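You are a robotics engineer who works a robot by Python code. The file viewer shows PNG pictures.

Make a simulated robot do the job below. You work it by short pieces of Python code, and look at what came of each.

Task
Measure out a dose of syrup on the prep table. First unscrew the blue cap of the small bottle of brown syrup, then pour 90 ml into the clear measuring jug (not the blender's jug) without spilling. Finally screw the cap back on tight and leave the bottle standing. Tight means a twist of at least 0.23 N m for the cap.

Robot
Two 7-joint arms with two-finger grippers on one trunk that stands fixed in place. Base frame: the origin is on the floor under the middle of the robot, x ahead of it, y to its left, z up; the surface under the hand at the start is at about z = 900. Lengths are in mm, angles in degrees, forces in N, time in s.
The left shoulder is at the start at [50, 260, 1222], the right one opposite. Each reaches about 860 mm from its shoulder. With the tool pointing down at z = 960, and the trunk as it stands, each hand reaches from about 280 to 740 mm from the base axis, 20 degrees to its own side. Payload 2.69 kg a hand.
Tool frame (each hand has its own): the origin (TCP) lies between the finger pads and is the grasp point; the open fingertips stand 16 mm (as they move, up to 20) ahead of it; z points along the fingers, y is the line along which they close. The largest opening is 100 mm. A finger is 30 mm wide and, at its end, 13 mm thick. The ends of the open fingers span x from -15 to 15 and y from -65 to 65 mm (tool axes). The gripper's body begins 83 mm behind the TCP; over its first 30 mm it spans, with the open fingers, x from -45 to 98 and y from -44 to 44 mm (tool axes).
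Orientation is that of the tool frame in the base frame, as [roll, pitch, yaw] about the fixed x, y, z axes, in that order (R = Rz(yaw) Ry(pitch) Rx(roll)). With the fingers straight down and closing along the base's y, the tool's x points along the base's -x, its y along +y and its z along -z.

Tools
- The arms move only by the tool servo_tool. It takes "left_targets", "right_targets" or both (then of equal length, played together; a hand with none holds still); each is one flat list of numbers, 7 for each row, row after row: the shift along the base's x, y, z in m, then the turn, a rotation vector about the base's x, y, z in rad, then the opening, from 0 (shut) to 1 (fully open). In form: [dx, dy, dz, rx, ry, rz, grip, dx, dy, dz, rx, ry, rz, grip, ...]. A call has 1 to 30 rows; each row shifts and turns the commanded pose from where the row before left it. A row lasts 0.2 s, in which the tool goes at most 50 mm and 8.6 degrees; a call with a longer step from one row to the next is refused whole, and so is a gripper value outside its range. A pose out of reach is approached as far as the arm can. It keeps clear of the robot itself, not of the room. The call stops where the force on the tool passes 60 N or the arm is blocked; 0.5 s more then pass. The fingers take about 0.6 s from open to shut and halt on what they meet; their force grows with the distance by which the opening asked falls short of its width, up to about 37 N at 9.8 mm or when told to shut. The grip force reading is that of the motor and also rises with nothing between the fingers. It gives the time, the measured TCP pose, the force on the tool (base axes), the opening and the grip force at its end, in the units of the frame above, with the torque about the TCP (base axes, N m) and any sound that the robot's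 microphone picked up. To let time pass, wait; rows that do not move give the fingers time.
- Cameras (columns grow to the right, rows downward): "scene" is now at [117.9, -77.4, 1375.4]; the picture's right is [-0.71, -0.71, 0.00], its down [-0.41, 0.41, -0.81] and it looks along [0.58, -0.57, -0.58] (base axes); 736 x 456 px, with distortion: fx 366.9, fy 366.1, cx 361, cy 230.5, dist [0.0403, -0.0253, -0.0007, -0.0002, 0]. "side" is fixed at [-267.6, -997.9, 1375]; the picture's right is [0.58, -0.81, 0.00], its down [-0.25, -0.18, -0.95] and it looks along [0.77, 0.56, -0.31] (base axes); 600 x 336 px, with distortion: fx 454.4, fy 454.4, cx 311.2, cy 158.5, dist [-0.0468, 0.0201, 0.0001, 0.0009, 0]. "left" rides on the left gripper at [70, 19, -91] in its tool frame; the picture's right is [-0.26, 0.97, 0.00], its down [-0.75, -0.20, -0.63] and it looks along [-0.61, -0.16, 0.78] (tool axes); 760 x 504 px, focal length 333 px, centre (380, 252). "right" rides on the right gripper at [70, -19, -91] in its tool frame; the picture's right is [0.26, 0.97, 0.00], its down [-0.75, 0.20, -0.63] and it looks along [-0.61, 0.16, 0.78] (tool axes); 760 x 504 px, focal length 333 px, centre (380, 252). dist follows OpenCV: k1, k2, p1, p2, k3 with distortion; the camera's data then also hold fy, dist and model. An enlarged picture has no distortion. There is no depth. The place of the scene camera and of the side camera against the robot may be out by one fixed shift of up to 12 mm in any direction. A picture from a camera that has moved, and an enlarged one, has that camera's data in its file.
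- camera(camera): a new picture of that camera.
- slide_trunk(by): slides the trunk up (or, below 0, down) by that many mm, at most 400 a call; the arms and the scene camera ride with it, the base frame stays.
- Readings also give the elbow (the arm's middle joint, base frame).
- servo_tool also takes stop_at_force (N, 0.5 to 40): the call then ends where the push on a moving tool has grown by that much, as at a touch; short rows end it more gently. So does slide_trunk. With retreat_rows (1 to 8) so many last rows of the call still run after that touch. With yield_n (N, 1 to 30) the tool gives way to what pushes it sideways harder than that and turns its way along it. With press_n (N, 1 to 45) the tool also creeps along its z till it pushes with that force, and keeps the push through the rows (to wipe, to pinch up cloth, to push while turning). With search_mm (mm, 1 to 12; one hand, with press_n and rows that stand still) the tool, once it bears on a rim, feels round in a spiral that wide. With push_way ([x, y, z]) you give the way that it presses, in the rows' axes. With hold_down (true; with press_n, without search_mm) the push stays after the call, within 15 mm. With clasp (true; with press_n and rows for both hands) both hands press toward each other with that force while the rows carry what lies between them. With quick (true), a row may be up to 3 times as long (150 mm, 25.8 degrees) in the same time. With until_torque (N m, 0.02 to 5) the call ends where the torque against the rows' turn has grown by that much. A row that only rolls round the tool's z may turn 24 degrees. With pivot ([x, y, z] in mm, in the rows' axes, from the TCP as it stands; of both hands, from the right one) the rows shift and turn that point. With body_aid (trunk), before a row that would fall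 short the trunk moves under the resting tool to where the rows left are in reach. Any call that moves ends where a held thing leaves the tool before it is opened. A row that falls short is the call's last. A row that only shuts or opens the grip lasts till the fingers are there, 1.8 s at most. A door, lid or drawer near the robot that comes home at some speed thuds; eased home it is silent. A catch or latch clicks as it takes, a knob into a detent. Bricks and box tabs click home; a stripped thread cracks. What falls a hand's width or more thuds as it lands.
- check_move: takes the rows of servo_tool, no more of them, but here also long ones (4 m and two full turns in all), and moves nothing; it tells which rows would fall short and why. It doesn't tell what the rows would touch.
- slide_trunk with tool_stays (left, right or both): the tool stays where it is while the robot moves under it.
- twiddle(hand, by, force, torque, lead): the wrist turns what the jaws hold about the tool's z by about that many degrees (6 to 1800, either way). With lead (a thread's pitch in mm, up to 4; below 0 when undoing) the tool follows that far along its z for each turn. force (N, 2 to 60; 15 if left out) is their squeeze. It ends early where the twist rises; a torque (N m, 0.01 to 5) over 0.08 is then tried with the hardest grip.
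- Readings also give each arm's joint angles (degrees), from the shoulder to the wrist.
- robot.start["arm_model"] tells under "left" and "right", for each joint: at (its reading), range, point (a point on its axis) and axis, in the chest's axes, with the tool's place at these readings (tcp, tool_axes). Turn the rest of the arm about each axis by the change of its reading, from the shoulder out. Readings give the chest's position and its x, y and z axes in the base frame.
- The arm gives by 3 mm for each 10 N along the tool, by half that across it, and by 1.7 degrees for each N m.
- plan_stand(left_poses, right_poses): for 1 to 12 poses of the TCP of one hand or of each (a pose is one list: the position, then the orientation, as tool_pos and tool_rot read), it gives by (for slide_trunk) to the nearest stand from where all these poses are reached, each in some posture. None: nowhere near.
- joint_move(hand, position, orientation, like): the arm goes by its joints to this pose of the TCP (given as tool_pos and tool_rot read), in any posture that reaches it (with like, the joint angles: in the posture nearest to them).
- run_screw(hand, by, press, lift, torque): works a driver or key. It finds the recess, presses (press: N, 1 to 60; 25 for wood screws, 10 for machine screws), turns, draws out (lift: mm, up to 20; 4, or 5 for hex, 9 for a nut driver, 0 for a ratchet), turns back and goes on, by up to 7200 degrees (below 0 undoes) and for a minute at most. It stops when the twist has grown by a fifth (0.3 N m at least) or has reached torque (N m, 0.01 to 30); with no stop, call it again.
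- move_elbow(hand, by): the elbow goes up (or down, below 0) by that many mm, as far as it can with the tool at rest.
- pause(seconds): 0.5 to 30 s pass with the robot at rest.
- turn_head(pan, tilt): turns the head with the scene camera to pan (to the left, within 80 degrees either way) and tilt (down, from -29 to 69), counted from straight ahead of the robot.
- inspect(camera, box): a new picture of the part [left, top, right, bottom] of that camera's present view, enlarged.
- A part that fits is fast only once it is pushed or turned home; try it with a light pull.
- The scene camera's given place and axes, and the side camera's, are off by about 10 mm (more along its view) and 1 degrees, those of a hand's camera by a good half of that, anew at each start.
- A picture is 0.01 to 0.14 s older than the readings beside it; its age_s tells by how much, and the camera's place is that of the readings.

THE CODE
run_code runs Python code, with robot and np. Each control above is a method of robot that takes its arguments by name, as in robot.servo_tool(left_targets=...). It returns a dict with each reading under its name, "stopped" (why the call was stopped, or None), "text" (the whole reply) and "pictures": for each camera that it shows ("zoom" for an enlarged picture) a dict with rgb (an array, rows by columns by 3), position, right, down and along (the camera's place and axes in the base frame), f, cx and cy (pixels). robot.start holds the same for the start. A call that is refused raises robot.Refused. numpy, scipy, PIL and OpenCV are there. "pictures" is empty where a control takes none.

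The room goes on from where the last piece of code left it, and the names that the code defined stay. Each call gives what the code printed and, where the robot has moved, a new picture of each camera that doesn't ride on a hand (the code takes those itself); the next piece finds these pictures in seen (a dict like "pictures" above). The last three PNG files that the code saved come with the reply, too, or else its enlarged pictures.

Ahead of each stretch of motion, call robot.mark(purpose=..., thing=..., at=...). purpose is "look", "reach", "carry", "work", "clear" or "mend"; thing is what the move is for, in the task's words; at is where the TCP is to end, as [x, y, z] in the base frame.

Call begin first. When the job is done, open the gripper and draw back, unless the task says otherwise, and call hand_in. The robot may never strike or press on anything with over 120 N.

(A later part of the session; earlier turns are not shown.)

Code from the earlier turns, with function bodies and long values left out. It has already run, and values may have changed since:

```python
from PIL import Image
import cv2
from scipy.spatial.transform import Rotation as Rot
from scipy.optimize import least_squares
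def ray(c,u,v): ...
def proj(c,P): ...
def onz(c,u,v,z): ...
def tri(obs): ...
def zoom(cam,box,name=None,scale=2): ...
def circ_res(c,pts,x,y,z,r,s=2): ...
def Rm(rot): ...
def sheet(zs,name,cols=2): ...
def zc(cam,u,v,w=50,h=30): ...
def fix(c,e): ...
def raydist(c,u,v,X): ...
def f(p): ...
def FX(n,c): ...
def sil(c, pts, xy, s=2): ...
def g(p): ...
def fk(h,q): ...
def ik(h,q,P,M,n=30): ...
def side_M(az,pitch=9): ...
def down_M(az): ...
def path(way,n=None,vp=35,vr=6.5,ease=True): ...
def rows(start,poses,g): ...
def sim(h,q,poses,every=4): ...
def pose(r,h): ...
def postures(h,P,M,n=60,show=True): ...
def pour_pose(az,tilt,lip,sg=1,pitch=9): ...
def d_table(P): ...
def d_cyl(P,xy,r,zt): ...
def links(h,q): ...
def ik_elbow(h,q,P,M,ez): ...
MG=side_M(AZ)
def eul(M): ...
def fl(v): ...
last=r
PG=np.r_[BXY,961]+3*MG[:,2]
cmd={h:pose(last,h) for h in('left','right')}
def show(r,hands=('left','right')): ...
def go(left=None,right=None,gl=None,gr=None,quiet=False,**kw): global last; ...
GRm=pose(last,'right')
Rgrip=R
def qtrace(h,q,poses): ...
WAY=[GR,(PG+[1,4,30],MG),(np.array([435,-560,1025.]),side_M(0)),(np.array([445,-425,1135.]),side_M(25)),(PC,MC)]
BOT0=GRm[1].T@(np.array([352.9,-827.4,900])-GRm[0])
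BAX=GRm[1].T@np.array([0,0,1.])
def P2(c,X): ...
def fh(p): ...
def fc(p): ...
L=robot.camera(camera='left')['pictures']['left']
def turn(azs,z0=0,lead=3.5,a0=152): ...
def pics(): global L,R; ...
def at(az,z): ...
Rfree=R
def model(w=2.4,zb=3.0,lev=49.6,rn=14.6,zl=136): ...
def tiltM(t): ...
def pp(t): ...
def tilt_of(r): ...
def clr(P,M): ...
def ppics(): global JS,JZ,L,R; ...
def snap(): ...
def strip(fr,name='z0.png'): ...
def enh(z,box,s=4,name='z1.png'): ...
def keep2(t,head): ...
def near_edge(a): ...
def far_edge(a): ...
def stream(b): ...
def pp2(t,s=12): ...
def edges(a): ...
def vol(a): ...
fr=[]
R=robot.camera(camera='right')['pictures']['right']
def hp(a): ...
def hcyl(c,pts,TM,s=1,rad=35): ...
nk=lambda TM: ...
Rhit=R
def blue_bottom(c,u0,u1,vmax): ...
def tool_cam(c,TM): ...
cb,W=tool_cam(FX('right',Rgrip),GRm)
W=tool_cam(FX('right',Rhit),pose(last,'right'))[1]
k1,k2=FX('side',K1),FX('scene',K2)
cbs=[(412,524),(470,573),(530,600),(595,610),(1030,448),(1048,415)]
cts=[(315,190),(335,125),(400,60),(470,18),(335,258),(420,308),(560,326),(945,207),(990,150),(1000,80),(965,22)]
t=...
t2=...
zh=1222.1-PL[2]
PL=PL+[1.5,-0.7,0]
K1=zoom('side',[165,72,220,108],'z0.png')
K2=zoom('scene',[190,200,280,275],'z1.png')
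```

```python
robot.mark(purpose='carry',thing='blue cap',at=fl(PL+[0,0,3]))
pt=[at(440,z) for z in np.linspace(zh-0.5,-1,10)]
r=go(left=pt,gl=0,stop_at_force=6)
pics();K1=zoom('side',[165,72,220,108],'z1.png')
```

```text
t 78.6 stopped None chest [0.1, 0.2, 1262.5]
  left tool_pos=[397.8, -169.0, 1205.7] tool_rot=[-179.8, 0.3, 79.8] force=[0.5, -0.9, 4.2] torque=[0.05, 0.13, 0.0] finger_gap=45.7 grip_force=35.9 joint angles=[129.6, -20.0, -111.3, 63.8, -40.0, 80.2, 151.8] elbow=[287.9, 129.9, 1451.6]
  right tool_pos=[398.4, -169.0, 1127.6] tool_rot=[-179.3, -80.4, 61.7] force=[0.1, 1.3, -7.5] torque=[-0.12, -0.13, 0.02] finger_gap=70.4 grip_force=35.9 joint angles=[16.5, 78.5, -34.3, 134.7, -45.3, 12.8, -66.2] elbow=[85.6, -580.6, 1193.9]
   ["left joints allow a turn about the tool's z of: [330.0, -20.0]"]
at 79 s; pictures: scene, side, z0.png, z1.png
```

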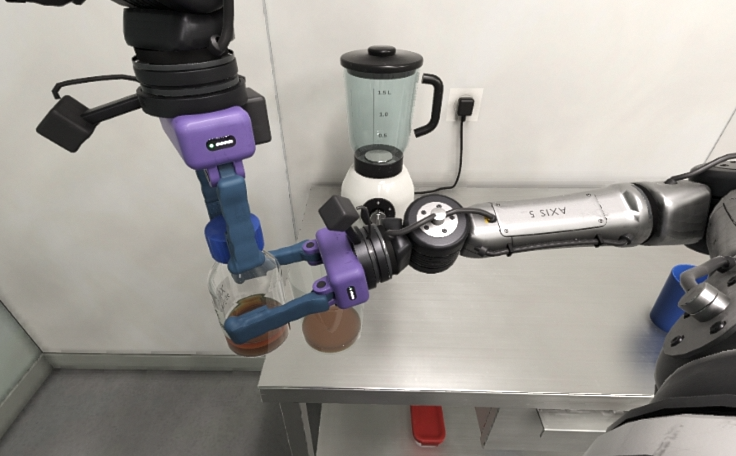

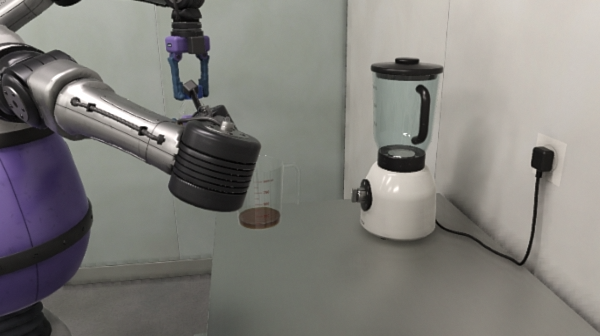

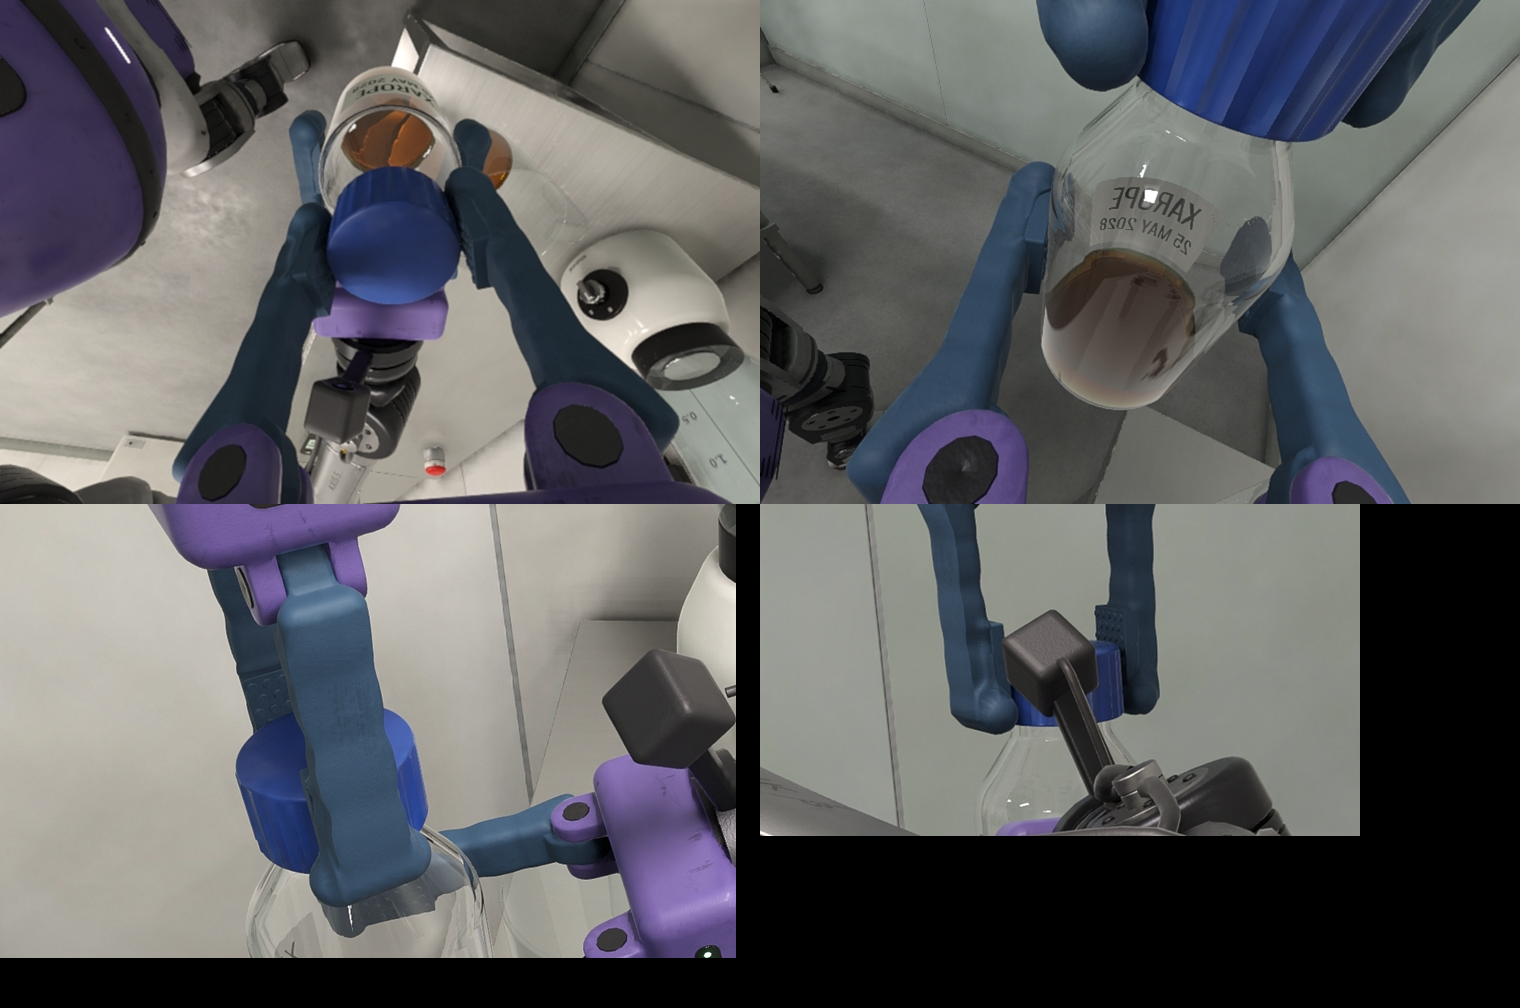

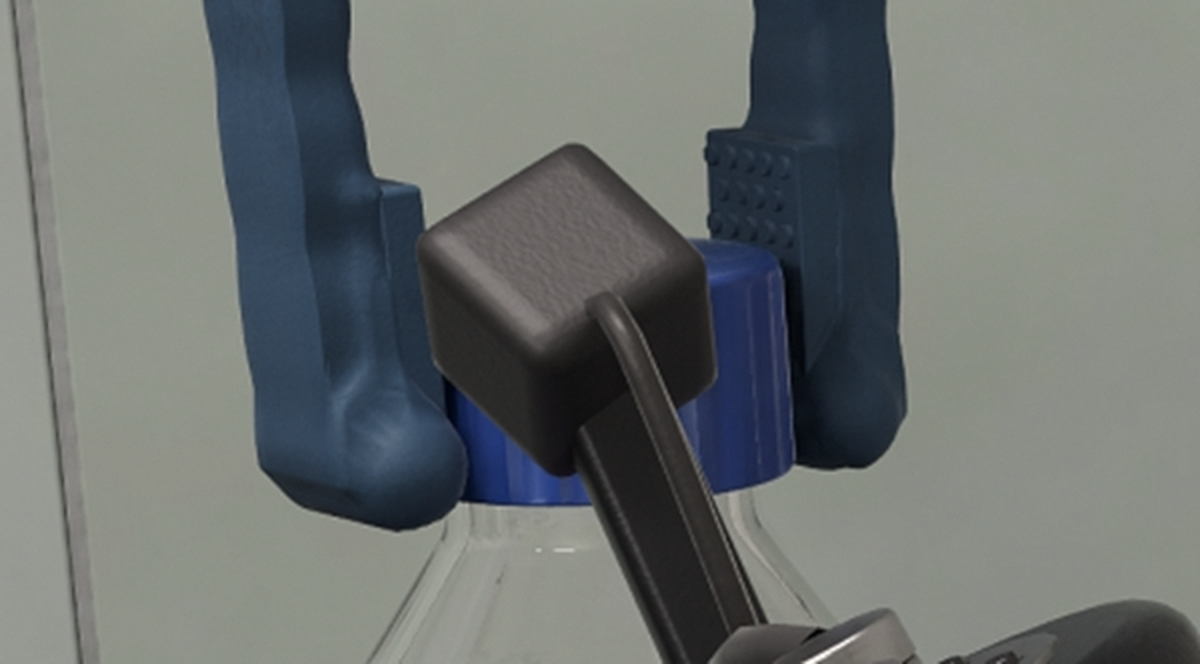

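```python
def capz():
    c=robot.camera(camera='right')['pictures']['right'];a=c['rgb'].astype(np.float32);m=cv2.blur(a[:200,470:540,2]-a[:200,470:540,1],(3,1))
    return [int(np.where(m[:,k]>20)[0].max()) if (m[:,k]>20).any() else None for k in(5,25,45,65)]
print(capz())
robot.mark(purpose='work',thing='blue cap',at=fl(PL))
azs=[434,421]+list(np.linspace(402,152,13))+[140]
pt=[at(a,-1+(a-440)/360*2.5) for a in azs]
t=robot.check_move(left_targets=rows(cmd['left'],pt,0))['text'];print(t)
if t.startswith('every'):
    r=go(left=pt,gl=0,until_torque=0.3)
    pics()
```

```text
[129, 135, 139, 140]
every row is in reach
t 82.1 stopped None chest [0.2, 0.1, 1263.0]
  left tool_pos=[399.5, -170.6, 1202.4] tool_rot=[-179.7, -0.2, 140.2] force=[-2.0, -0.2, 2.4] torque=[-0.16, 0.23, 0.05] finger_gap=45.7 grip_force=36.3 joint angles=[106.3, -17.6, -81.9, 64.0, -76.9, 99.3, -136.0] elbow=[345.7, 143.5, 1350.0]
  right tool_pos=[400.6, -168.3, 1129.1] tool_rot=[-178.4, -80.5, 60.3] force=[1.8, 0.6, -6.4] torque=[0.08, -0.12, -0.04] finger_gap=70.4 grip_force=35.2 joint angles=[16.3, 78.3, -34.1, 134.6, -45.0, 12.7, -66.4] elbow=[85.6, -580.6, 1193.9]
   ["left joints allow a turn about the tool's z of: [30.0, -320.0]"]
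at 82 s; pictures: scene, side, z0.png
```

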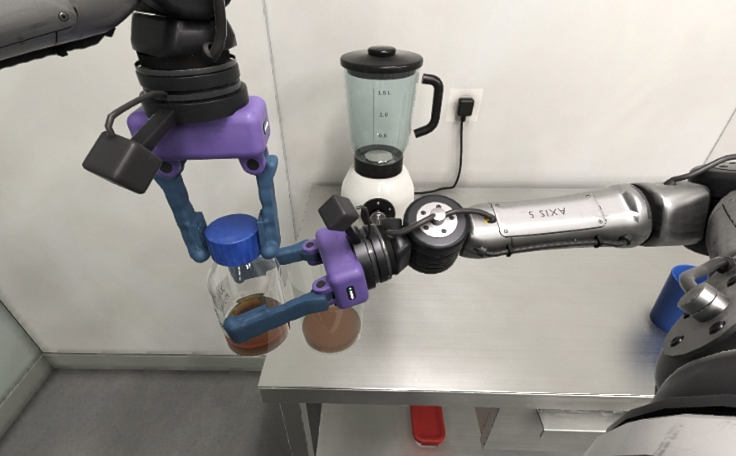

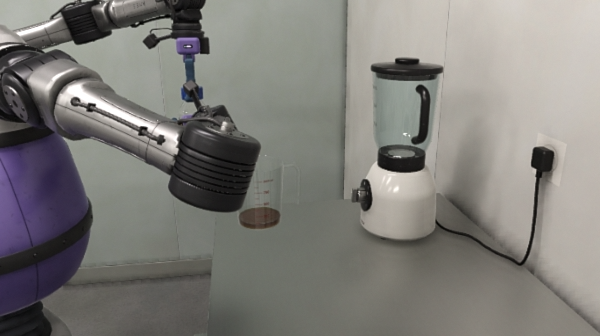

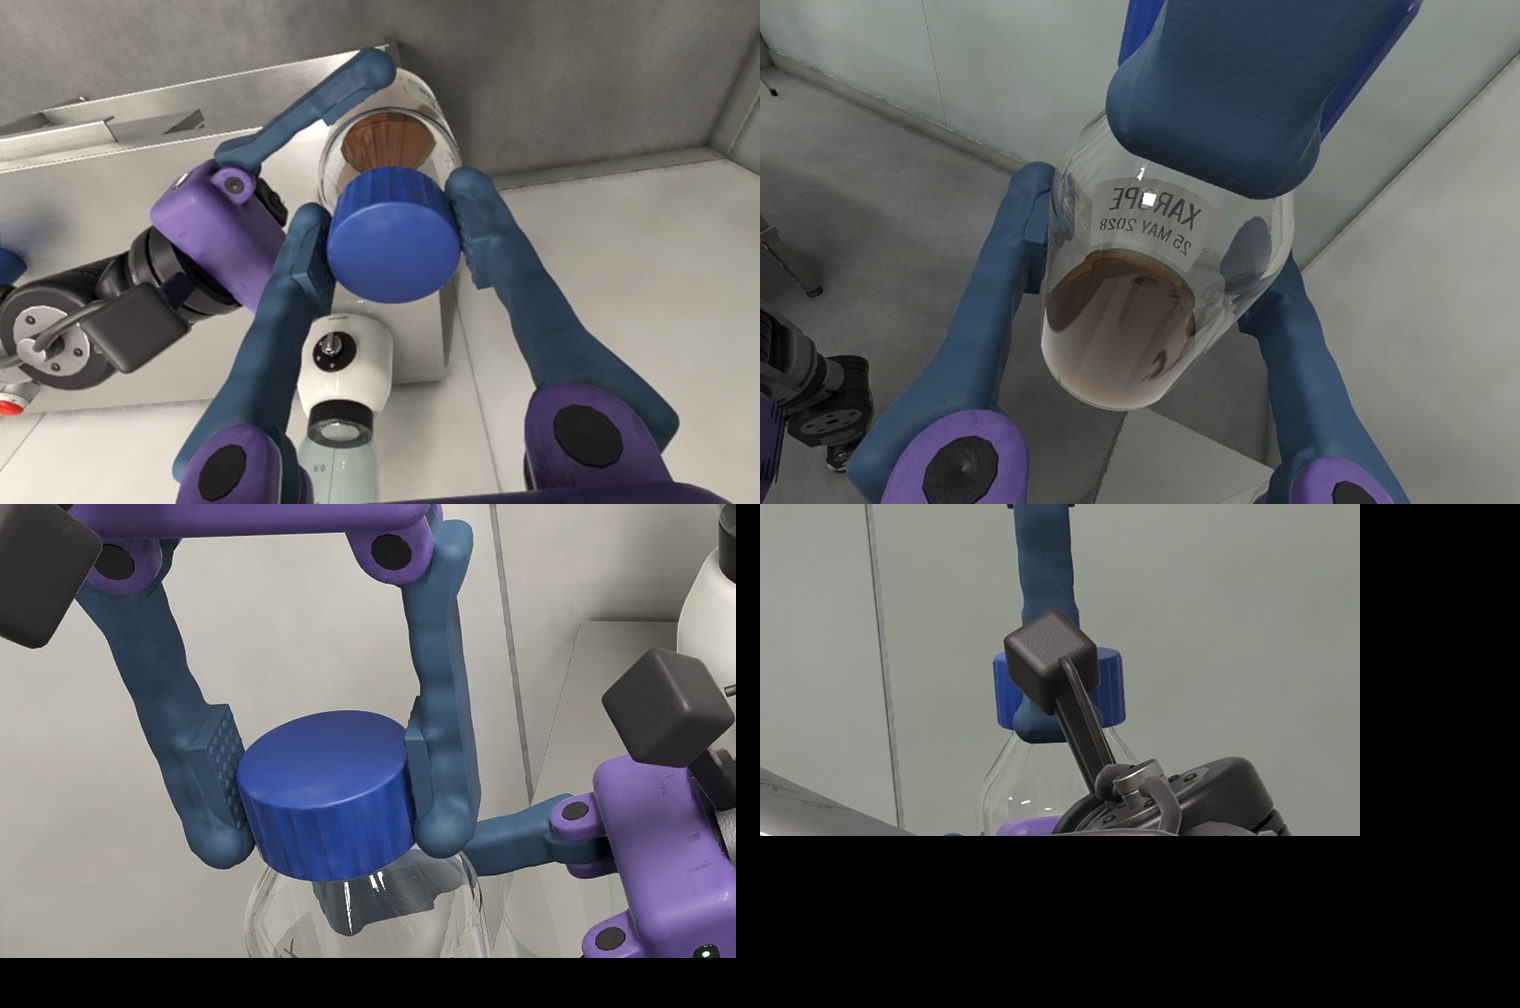

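```python
zc=-1.2
r=go(left=[at(140,-2),at(140,zc),at(140,zc)],gl=[0,.58,.58],quiet=True);print(r['left_finger_gap'],r['left_force'])
pt=[at(a,zc) for a in [152]+list(np.linspace(174,398,11))+[410]]
t=robot.check_move(left_targets=rows(cmd['left'],pt,.58))['text'];print(t)
if t.startswith('every') and r['left_finger_gap']>55:
    r=go(left=pt+[pt[-1]]*4,gl=[.58]*len(pt)+[.48,.4,0,0])
    pics();print(capz())
    a=Rgrip['rgb'].astype(np.float32);m=cv2.blur(a[:200,470:540,2]-a[:200,470:540,1],(3,1));print([int(np.where(m[:,k]>20)[0].max()) for k in(5,25,45,65)])
```

```text
58.0 [0.4, -0.9, -0.1]
every row is in reach
t 87.2 stopped None chest [0.1, 0.2, 1262.7]
  left tool_pos=[399.1, -167.7, 1203.0] tool_rot=[179.8, 0.3, 50.2] force=[2.1, -1.9, 0.5] torque=[-0.06, -0.04, -0.02] finger_gap=45.5 grip_force=36.9 joint angles=[125.9, -18.7, -106.6, 64.4, -46.7, 82.2, 125.0] elbow=[303.9, 135.9, 1434.5]
  right tool_pos=[398.5, -167.7, 1130.4] tool_rot=[-179.4, -80.3, 61.6] force=[-2.1, 2.1, -4.2] torque=[-0.12, -0.07, -0.02] finger_gap=70.4 grip_force=36.4 joint angles=[16.7, 78.7, -34.4, 134.8, -45.3, 12.7, -65.9] elbow=[91.0, -581.2, 1193.2]
   ["left joints allow a turn about the tool's z of: [300.0, -50.0]"]
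[148, 152, 155, 154]
[156, 160, 163, 161]
at 87 s; pictures: scene, side, z0.png
```

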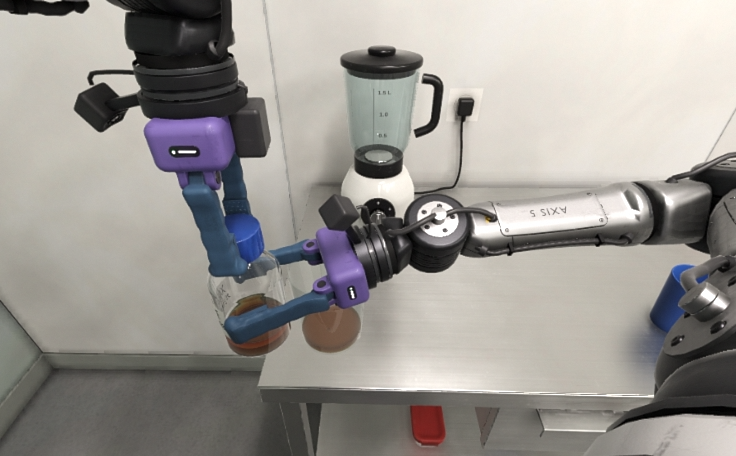

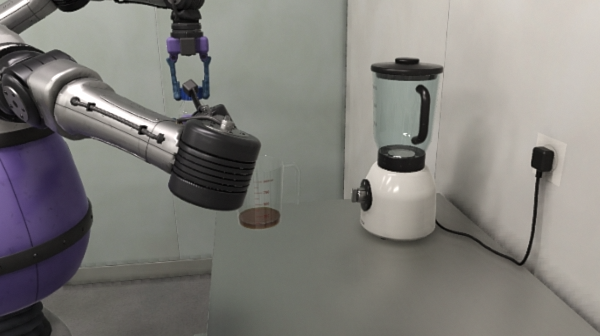

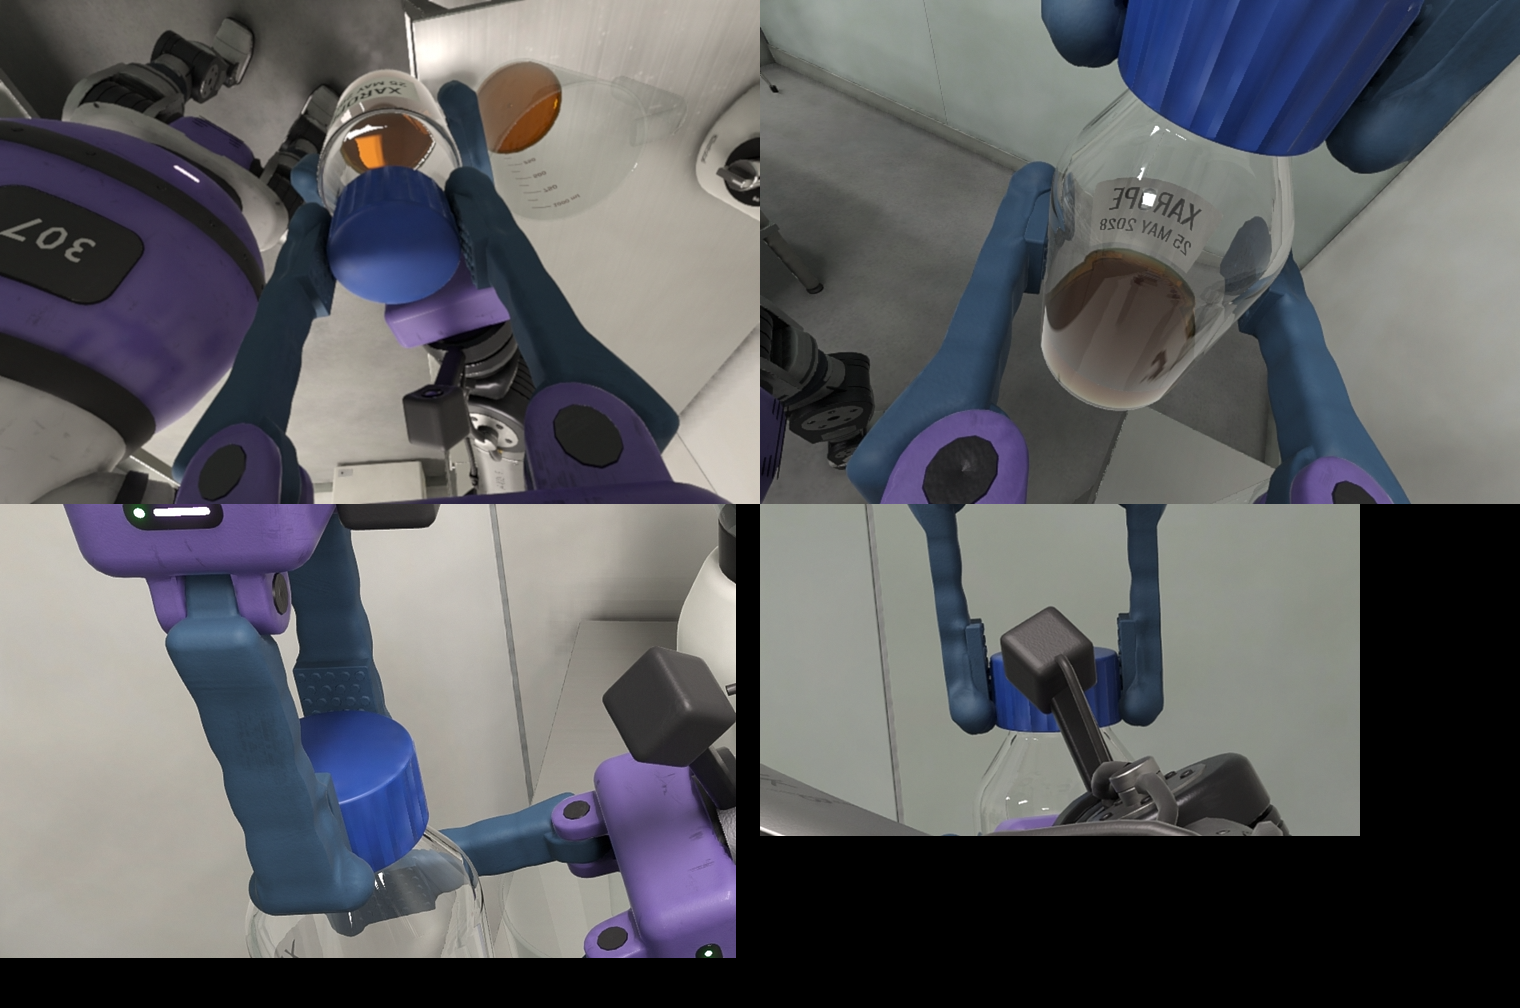

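```python
PL=PL+[0.3,-0.5,0]
azs=[402,386,367,348,329,311,295,283]+list(283-5*np.arange(1,23))
pt=[at(a,zc-0.5+(a-410)/360*3) for a in azs]
t=robot.check_move(left_targets=rows(cmd['left'],pt,0))['text'];print(t)
if t.startswith('every'):
    r=go(left=pt,gl=0,until_torque=0.3)
    pics();print(capz())
```

```text
every row is in reach
t 89.5 stopped stopped in row 10 (left hand): the torque grew by the amount asked; the commanded pose is now the measured one chest [0.1, 0.2, 1262.7]
  left tool_pos=[399.0, -171.4, 1203.7] tool_rot=[179.7, -0.3, -75.8] force=[0.8, 1.3, 0.3] torque=[0.04, 0.02, -0.4] finger_gap=45.5 grip_force=36.6 joint angles=[113.8, -17.3, -91.4, 63.8, -65.6, 92.1, 5.5] elbow=[333.4, 140.4, 1384.2]
  right tool_pos=[400.4, -169.0, 1129.0] tool_rot=[178.5, -80.6, 63.9] force=[-0.8, -1.7, -3.8] torque=[0.09, -0.11, 0.41] finger_gap=70.4 grip_force=36.2 joint angles=[16.9, 78.5, -34.4, 134.8, -45.6, 12.7, -66.0] elbow=[89.6, -580.5, 1194.3]
   ["left joints allow a turn about the tool's z of: [180.0, -170.0]", 'stopped in row 10 (left hand): the torque grew by the amount asked; the commanded pose is now the measured one']
[156, 161, 162, 160]
at 90 s; pictures: scene, side, z0.png
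```

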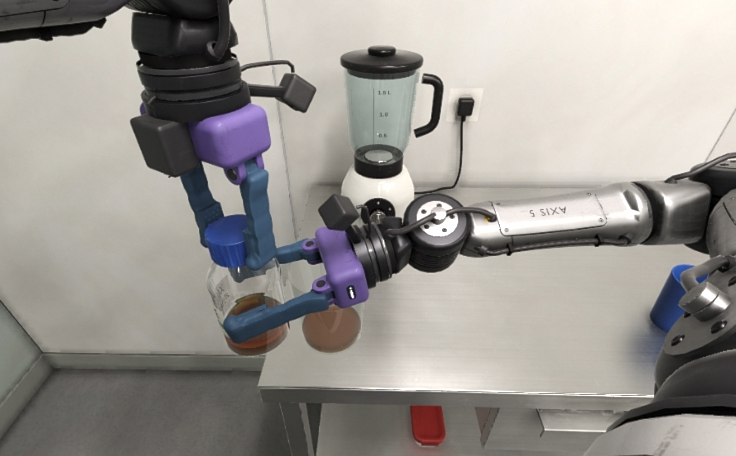

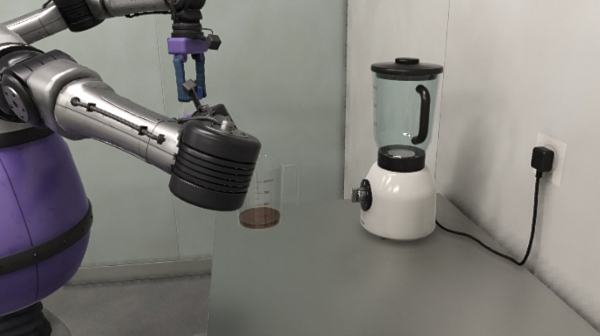

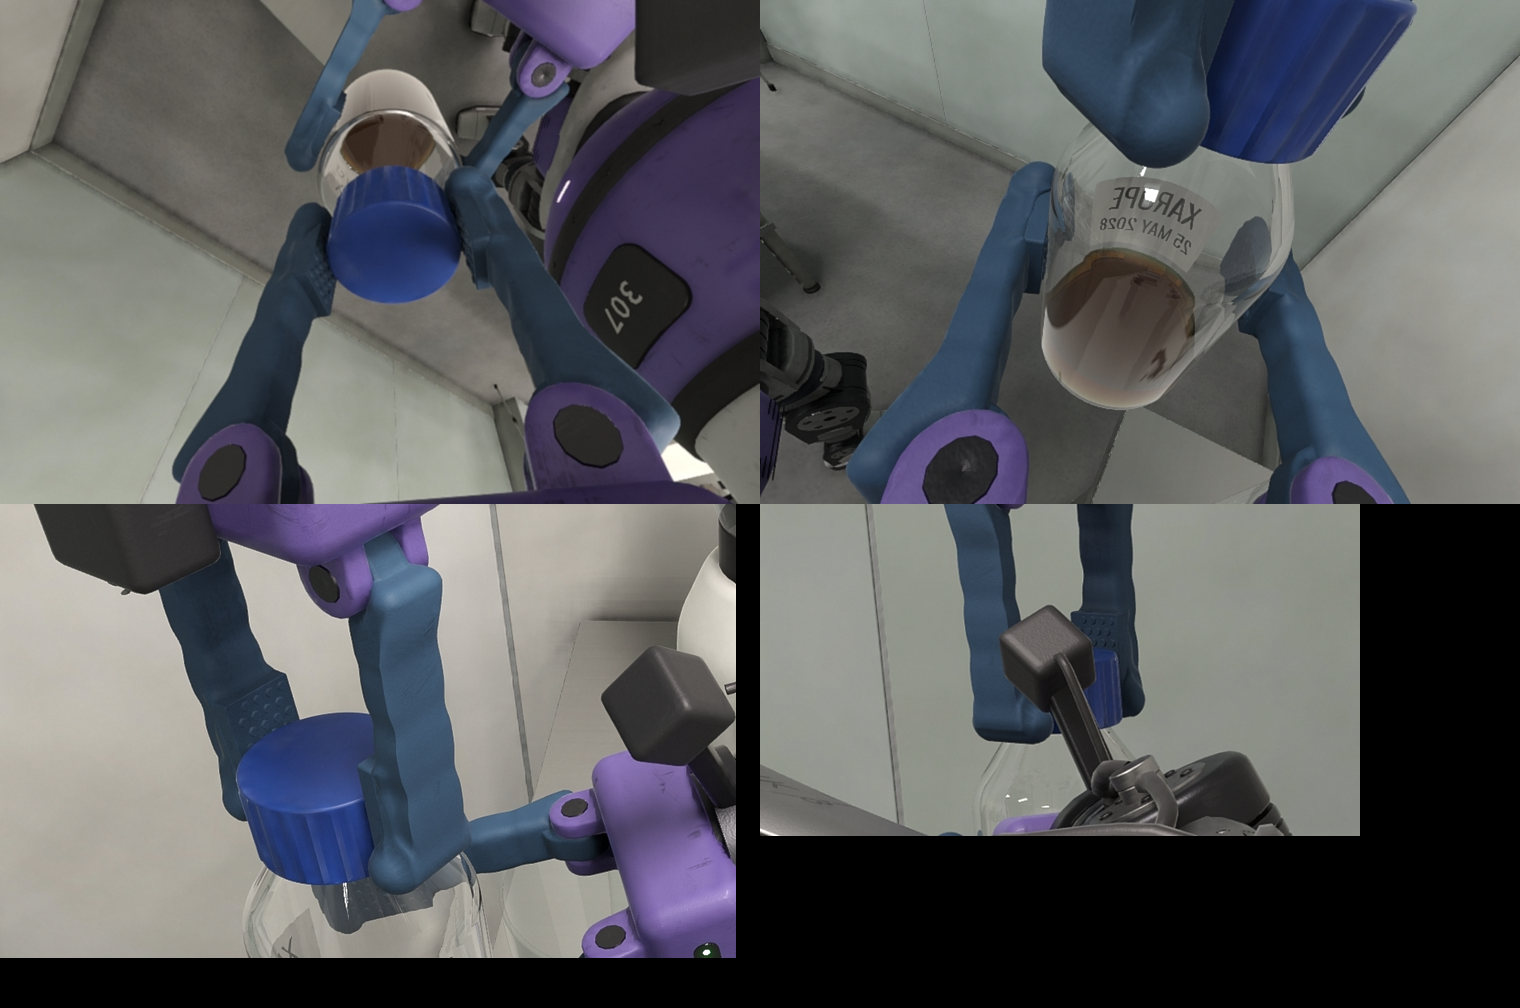

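```python
T,M=cmd['left']
pt=[(T,Rot.from_euler('z',-a,degrees=True).as_matrix()@M) for a in(1,2,3,4,4,4)]
r=go(left=pt,gl=0);print(capz())
```

```text
t 90.8 stopped None chest [0.1, 0.2, 1262.7]
  left tool_pos=[398.5, -172.7, 1204.4] tool_rot=[179.3, -0.6, -78.6] force=[-1.2, -1.8, 0.2] torque=[-0.03, 0.07, 0.41] finger_gap=45.5 grip_force=36.6 joint angles=[113.4, -17.3, -91.1, 63.7, -65.9, 92.1, 2.7] elbow=[333.1, 142.0, 1384.2]
  right tool_pos=[399.6, -171.0, 1129.3] tool_rot=[178.5, -80.1, 62.3] force=[0.7, 2.1, -3.3] torque=[-0.13, 0.07, -0.39] finger_gap=70.4 grip_force=35.6 joint angles=[17.8, 79.7, -36.1, 135.7, -47.0, 10.4, -64.3] elbow=[87.8, -581.1, 1200.4]
   ["left joints allow a turn about the tool's z of: [170.0, -180.0]"]
[156, 160, 162, 159]
at 91 s; pictures: scene, side
```

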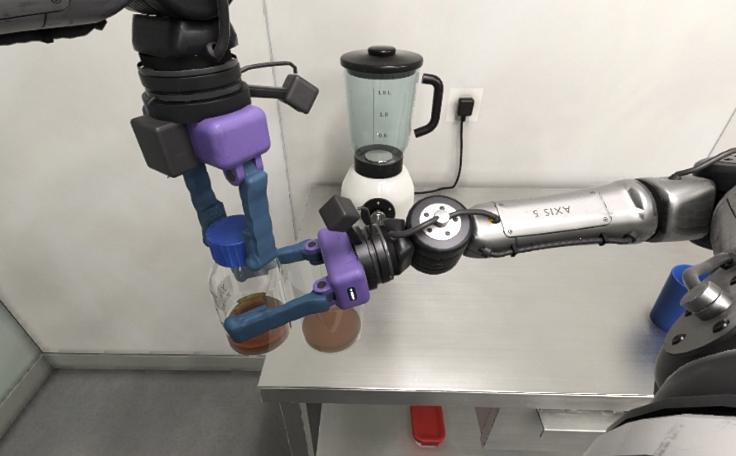

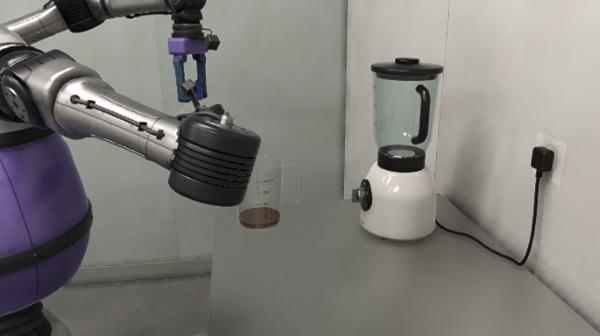

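```python
T,M=cmd['left']
LEND=np.array([385,-70,1285.])
pl=[(T,M)]*2+path([(T,M),(T+[0,3,45],M),(LEND,M)],n=8)
gl=[.62,.66]+[.66,.66,.7,.8,.9,1,1,1]
t=robot.check_move(left_targets=rows(cmd['left'],pl,gl))['text'];print(t,[p.round() for p,_ in pl])
if t.startswith('every'):
    robot.mark(purpose='clear',thing='blue cap',at=fl(LEND))
    r=go(left=pl[:2]+[pl[1]],gl=gl[:2]+[.66],quiet=True);print(r['left_finger_gap'])
    if r['left_finger_gap']>58: r=go(left=pl[2:],gl=gl[2:])
p5=path([cmd['right'],WAY[3],WAY[2],(PG+[2,8,40],MG),(PG+[0,0,12],MG)],n=30)
print(robot.check_move(right_targets=rows(cmd['right'],p5,0))['text'])
q=sim('right',last['right_joint angles'],p5,3)
print(min(clr(P,M)[0] for P,M in p5),capz())
```

```text
every row is in reach [array([ 399., -171., 1204.]), array([ 399., -171., 1204.]), array([ 399., -171., 1214.]), array([ 399., -170., 1233.]), array([ 399., -167., 1252.]), array([ 398., -157., 1264.]), array([ 395., -136., 1275.]), array([ 390., -107., 1282.]), array([ 387.,  -83., 1285.]), array([ 385.,  -70., 1285.])]
66.3
t 94.0 stopped None chest [0.2, 0.3, 1262.7]
  left tool_pos=[385.0, -70.6, 1282.1] tool_rot=[179.8, -0.4, -79.2] force=[0.9, 1.0, 0.1] torque=[-0.01, 0.01, 0.04] finger_gap=99.8 grip_force=0.1 joint angles=[119.4, 0.5, -84.5, 81.2, -61.3, 98.7, 5.5] elbow=[336.8, 244.7, 1426.7]
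  right tool_pos=[400.9, -168.7, 1129.1] tool_rot=[178.6, -80.3, 63.0] force=[-0.8, 0.6, -3.7] torque=[0.04, -0.01, 0.0] finger_gap=70.4 grip_force=35.4 joint angles=[17.3, 79.1, -35.2, 135.2, -46.2, 11.6, -65.2] elbow=[87.0, -580.0, 1197.0]
   ["left joints allow a turn about the tool's z of: [180.0, -210.0]"]
every row is in reach
2 [ 416. -230. 1133.] [-30.  82.  13. 133. -21.  13. -88.] elbow [  47. -588. 1217.] wrist [ 297. -394. 1165.] 0.0
5 [ 434. -313. 1134.] [-56.  74.  41. 129. -30.  14. -79.] elbow [  -6. -581. 1206.] wrist [ 283. -448. 1167.] 0.0
8 [ 444. -390. 1135.] [-63.  68.  51. 126. -33.  13. -74.] elbow [ -39. -573. 1203.] wrist [ 269. -492. 1167.] 0.0
11 [ 444. -459. 1120.] [-64.  64.  52. 121. -34.  10. -75.] elbow [ -62. -563. 1193.] wrist [ 254. -528. 1153.] 0.0
14 [ 439. -520. 1052.] [-51.  55.  37. 113. -35.   8. -83.] elbow [ -77. -538. 1137.] wrist [ 239. -551. 1084.] 0.0
17 [ 431. -586. 1021.] [-47.  51.  33. 109. -36.  -2. -85.] elbow [ -83. -524. 1115.] wrist [ 230. -564. 1053.] 0.0
20 [ 409. -668. 1016.] [-47.  51.  34. 106. -33. -18. -84.] elbow [ -82. -525. 1116.] wrist [ 226. -581. 1048.] 0.0
23 [ 381. -749. 1013.] [-44.  53.  33.  99. -29. -32. -84.] elbow [ -68. -531. 1115.] wrist [ 235. -609. 1045.] 0.0
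26 [ 360. -810. 1005.] [-39.  55.  31.  91. -28. -37. -83.] elbow [ -50. -535. 1109.] wrist [ 243. -645. 1037.] 0.0
29 [ 354. -830.  973.] [-32.  53.  27.  83. -35. -33. -79.] elbow [ -38. -528. 1090.] wrist [ 241. -662. 1005.] 0.0
27.954379907940492 [156, 160, 162, 159]
at 94 s; pictures: scene, side
```

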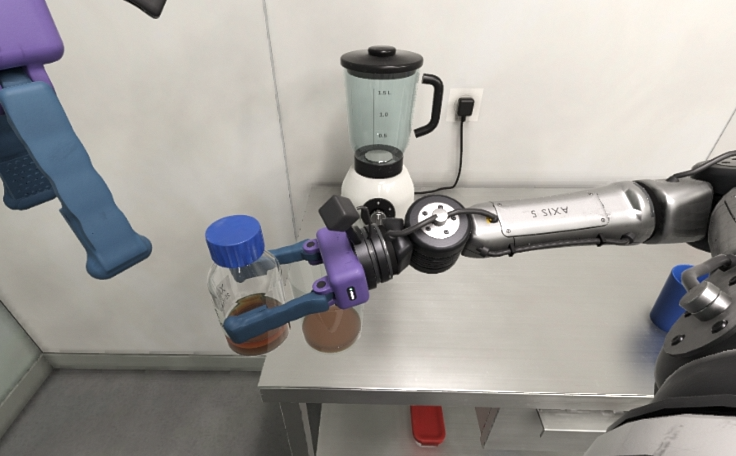

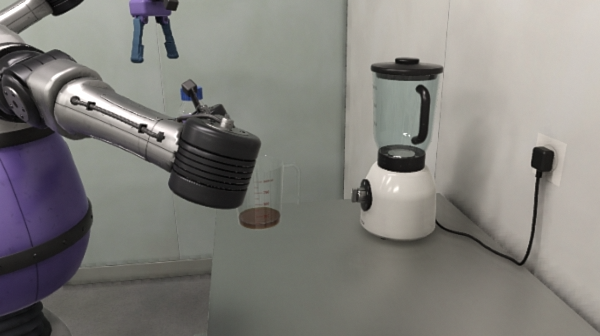

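```python
cmd['right']=pose(last,'right')
p5=path([cmd['right'],WAY[3],WAY[2],(PG+[2,8,40],MG),(PG+[0,0,10],MG)],n=30)
t=robot.check_move(right_targets=rows(cmd['right'],p5,0))['text'];print(t)
if t.startswith('every'):
    robot.mark(purpose='carry',thing='small bottle of brown syrup',at=fl(PG))
    r=go(right=p5,gr=0);print('tilt',tilt_of(r))
    if not r['stopped'] and tilt_of(r)<1.5:
        r=go(right=[(PG+[0,0,z],MG) for z in(7,4.5,2.5,1,-.2,-1.2,-2.2,-3)],gr=0,stop_at_force=5);print('tilt',tilt_of(r))
    G1=zoom('side',[385,215,525,336],'z0.png');R=robot.camera(camera='right')['pictures']['right'];Image.fromarray(R['rgb']).save('z1.png')
```

```text
every row is in reach
t 100.6 stopped None chest [-0.0, -0.1, 1262.1]
  left tool_pos=[384.1, -71.0, 1282.8] tool_rot=[179.8, -0.3, -79.2] force=[1.2, 0.9, 0.8] torque=[-0.02, 0.0, 0.01] finger_gap=99.8 grip_force=0.0 joint angles=[119.5, 0.3, -84.5, 80.9, -61.2, 98.9, 5.4] elbow=[337.8, 239.9, 1425.6]
  right tool_pos=[350.4, -829.9, 968.7] tool_rot=[-179.7, -81.1, -56.5] force=[0.5, 1.1, -3.6] torque=[-0.02, -0.02, -0.03] finger_gap=70.4 grip_force=35.5 joint angles=[-37.3, 57.9, 23.6, 82.8, -35.8, -36.8, -68.9] elbow=[-35.7, -544.6, 1116.1]
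   ["right joints allow a turn about the tool's z of: [360.0, -130.0]"]
tilt 0.22360256321845337
t 102.8 stopped stopped in row 8 (right hand): the force on the tool changed by as much as was asked; the commanded pose now lies on the row's line, as far along as the tool got chest [-0.2, 0.4, 1262.1]
  left tool_pos=[383.9, -70.6, 1282.8] tool_rot=[179.8, -0.3, -79.2] force=[-0.7, -0.3, 0.0] torque=[0.01, 0.0, -0.01] finger_gap=99.8 grip_force=0.2 joint angles=[119.5, 0.3, -84.6, 80.9, -61.2, 98.9, 5.4] elbow=[335.8, 241.5, 1427.4]
  right tool_pos=[353.4, -829.9, 960.0] tool_rot=[179.7, -81.0, -55.8] force=[0.3, -0.1, 0.3] torque=[0.04, 0.12, 0.04] finger_gap=70.4 grip_force=35.2 joint angles=[-35.1, 57.4, 21.5, 81.2, -37.3, -36.3, -68.1] elbow=[-34.3, -540.0, 1111.0]
   ["right joints allow a turn about the tool's z of: [360.0, -140.0]", "stopped in row 8 (right hand): the force on the tool changed by as much as was asked; the commanded pose now lies on the row's line, as far along as the tool got"]
tilt 0.22743501839928001
at 103 s; pictures: scene, side, z0.png, z1.png
```

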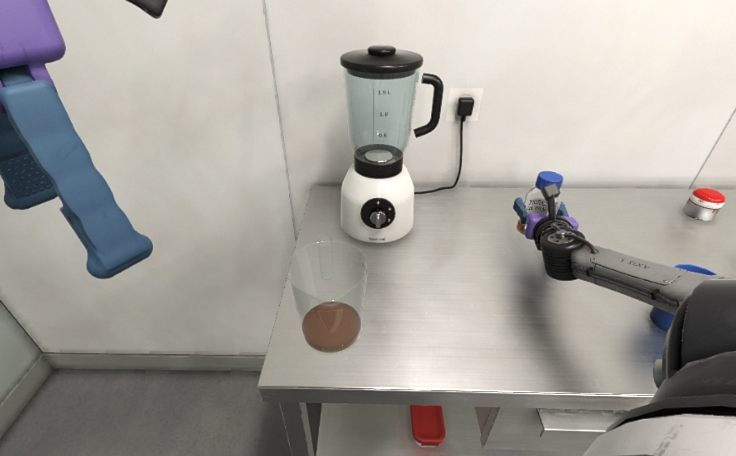

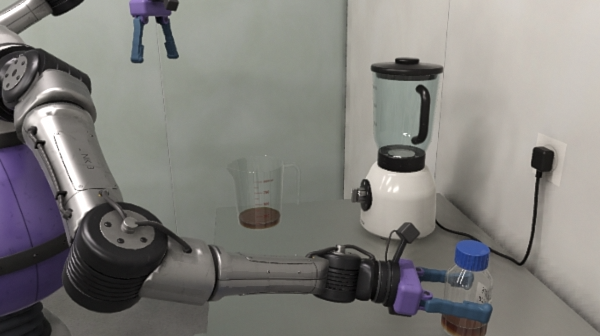

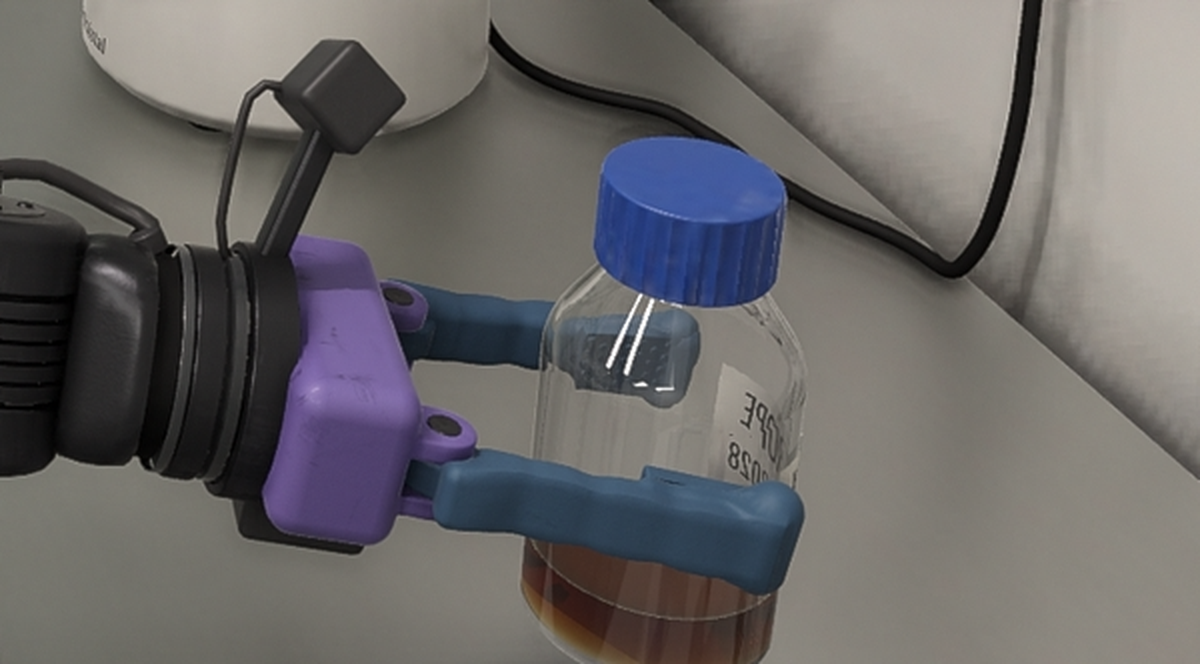

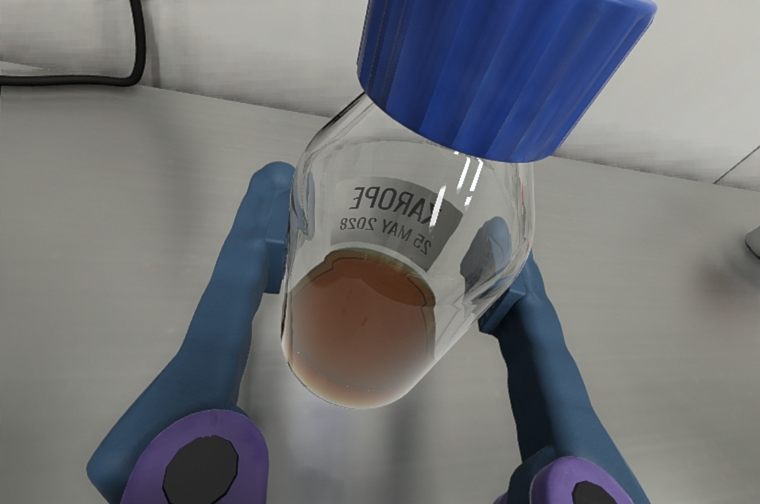

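```python
T,M=cmd['right']
END=T-120*M[:,2]+[0,0,55]
p6=[(T,M)]*4+path([(T,M),(T-65*M[:,2]+[0,0,12],M),(END,M)],n=8)
gr=[.78,.9]+[1]*10
t=robot.check_move(right_targets=rows(cmd['right'],p6,gr))['text'];print(t)
sim('right',last['right_joint angles'],p6,4)
if t.startswith('every'):
    robot.mark(purpose='clear',thing='small bottle of brown syrup',at=fl(END))
    r=go(right=p6,gr=gr)
    B2e=zoom('side',[440,236,500,336],'z0.png')
    JZ=zoom('side',[225,192,295,238]);print(vol(JZ['rgb']));enh(JZ,(120,80,480,300),name='z1.png')
    zoom('scene',[230,220,440,410],'z2.png')
```

```text
every row is in reach
3 [ 353. -830.  960.] [-35.  57.  21.  81. -38. -36. -68.] elbow [ -32. -542. 1111.] wrist [ 240. -662.  992.] 0.0
7 [ 316. -774.  984.] [-50.  52.  32.  99. -34. -44. -73.] elbow [ -88. -527. 1125.] wrist [ 203. -606. 1016.] 0.0
11 [ 287. -732. 1034.] [-62.  47.  43. 115. -28. -49. -80.] elbow [-131. -512. 1150.] wrist [ 174. -563. 1066.] 0.0
t 106.3 stopped None chest [-0.1, 0.3, 1262.7]
  left tool_pos=[384.0, -70.7, 1282.7] tool_rot=[179.8, -0.3, -79.2] force=[1.0, 0.9, 0.8] torque=[0.0, 0.04, 0.04] finger_gap=99.8 grip_force=0.1 joint angles=[119.4, 0.3, -84.6, 81.0, -61.3, 98.9, 5.4] elbow=[335.8, 241.5, 1427.4]
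  right tool_pos=[285.2, -730.7, 1033.7] tool_rot=[179.1, -80.8, -55.3] force=[-0.4, 0.0, 0.4] torque=[-0.01, -0.01, 0.01] finger_gap=99.8 grip_force=0.1 joint angles=[-52.6, 39.7, 43.5, 115.4, -25.1, -44.2, -93.3] elbow=[-134.7, -480.4, 1102.2]
   ["right joints allow a turn about the tool's z of: [360.0, -90.0]"]
137.71187849261545
at 106 s; pictures: scene, side, z0.png, z1.png, z2.png
```

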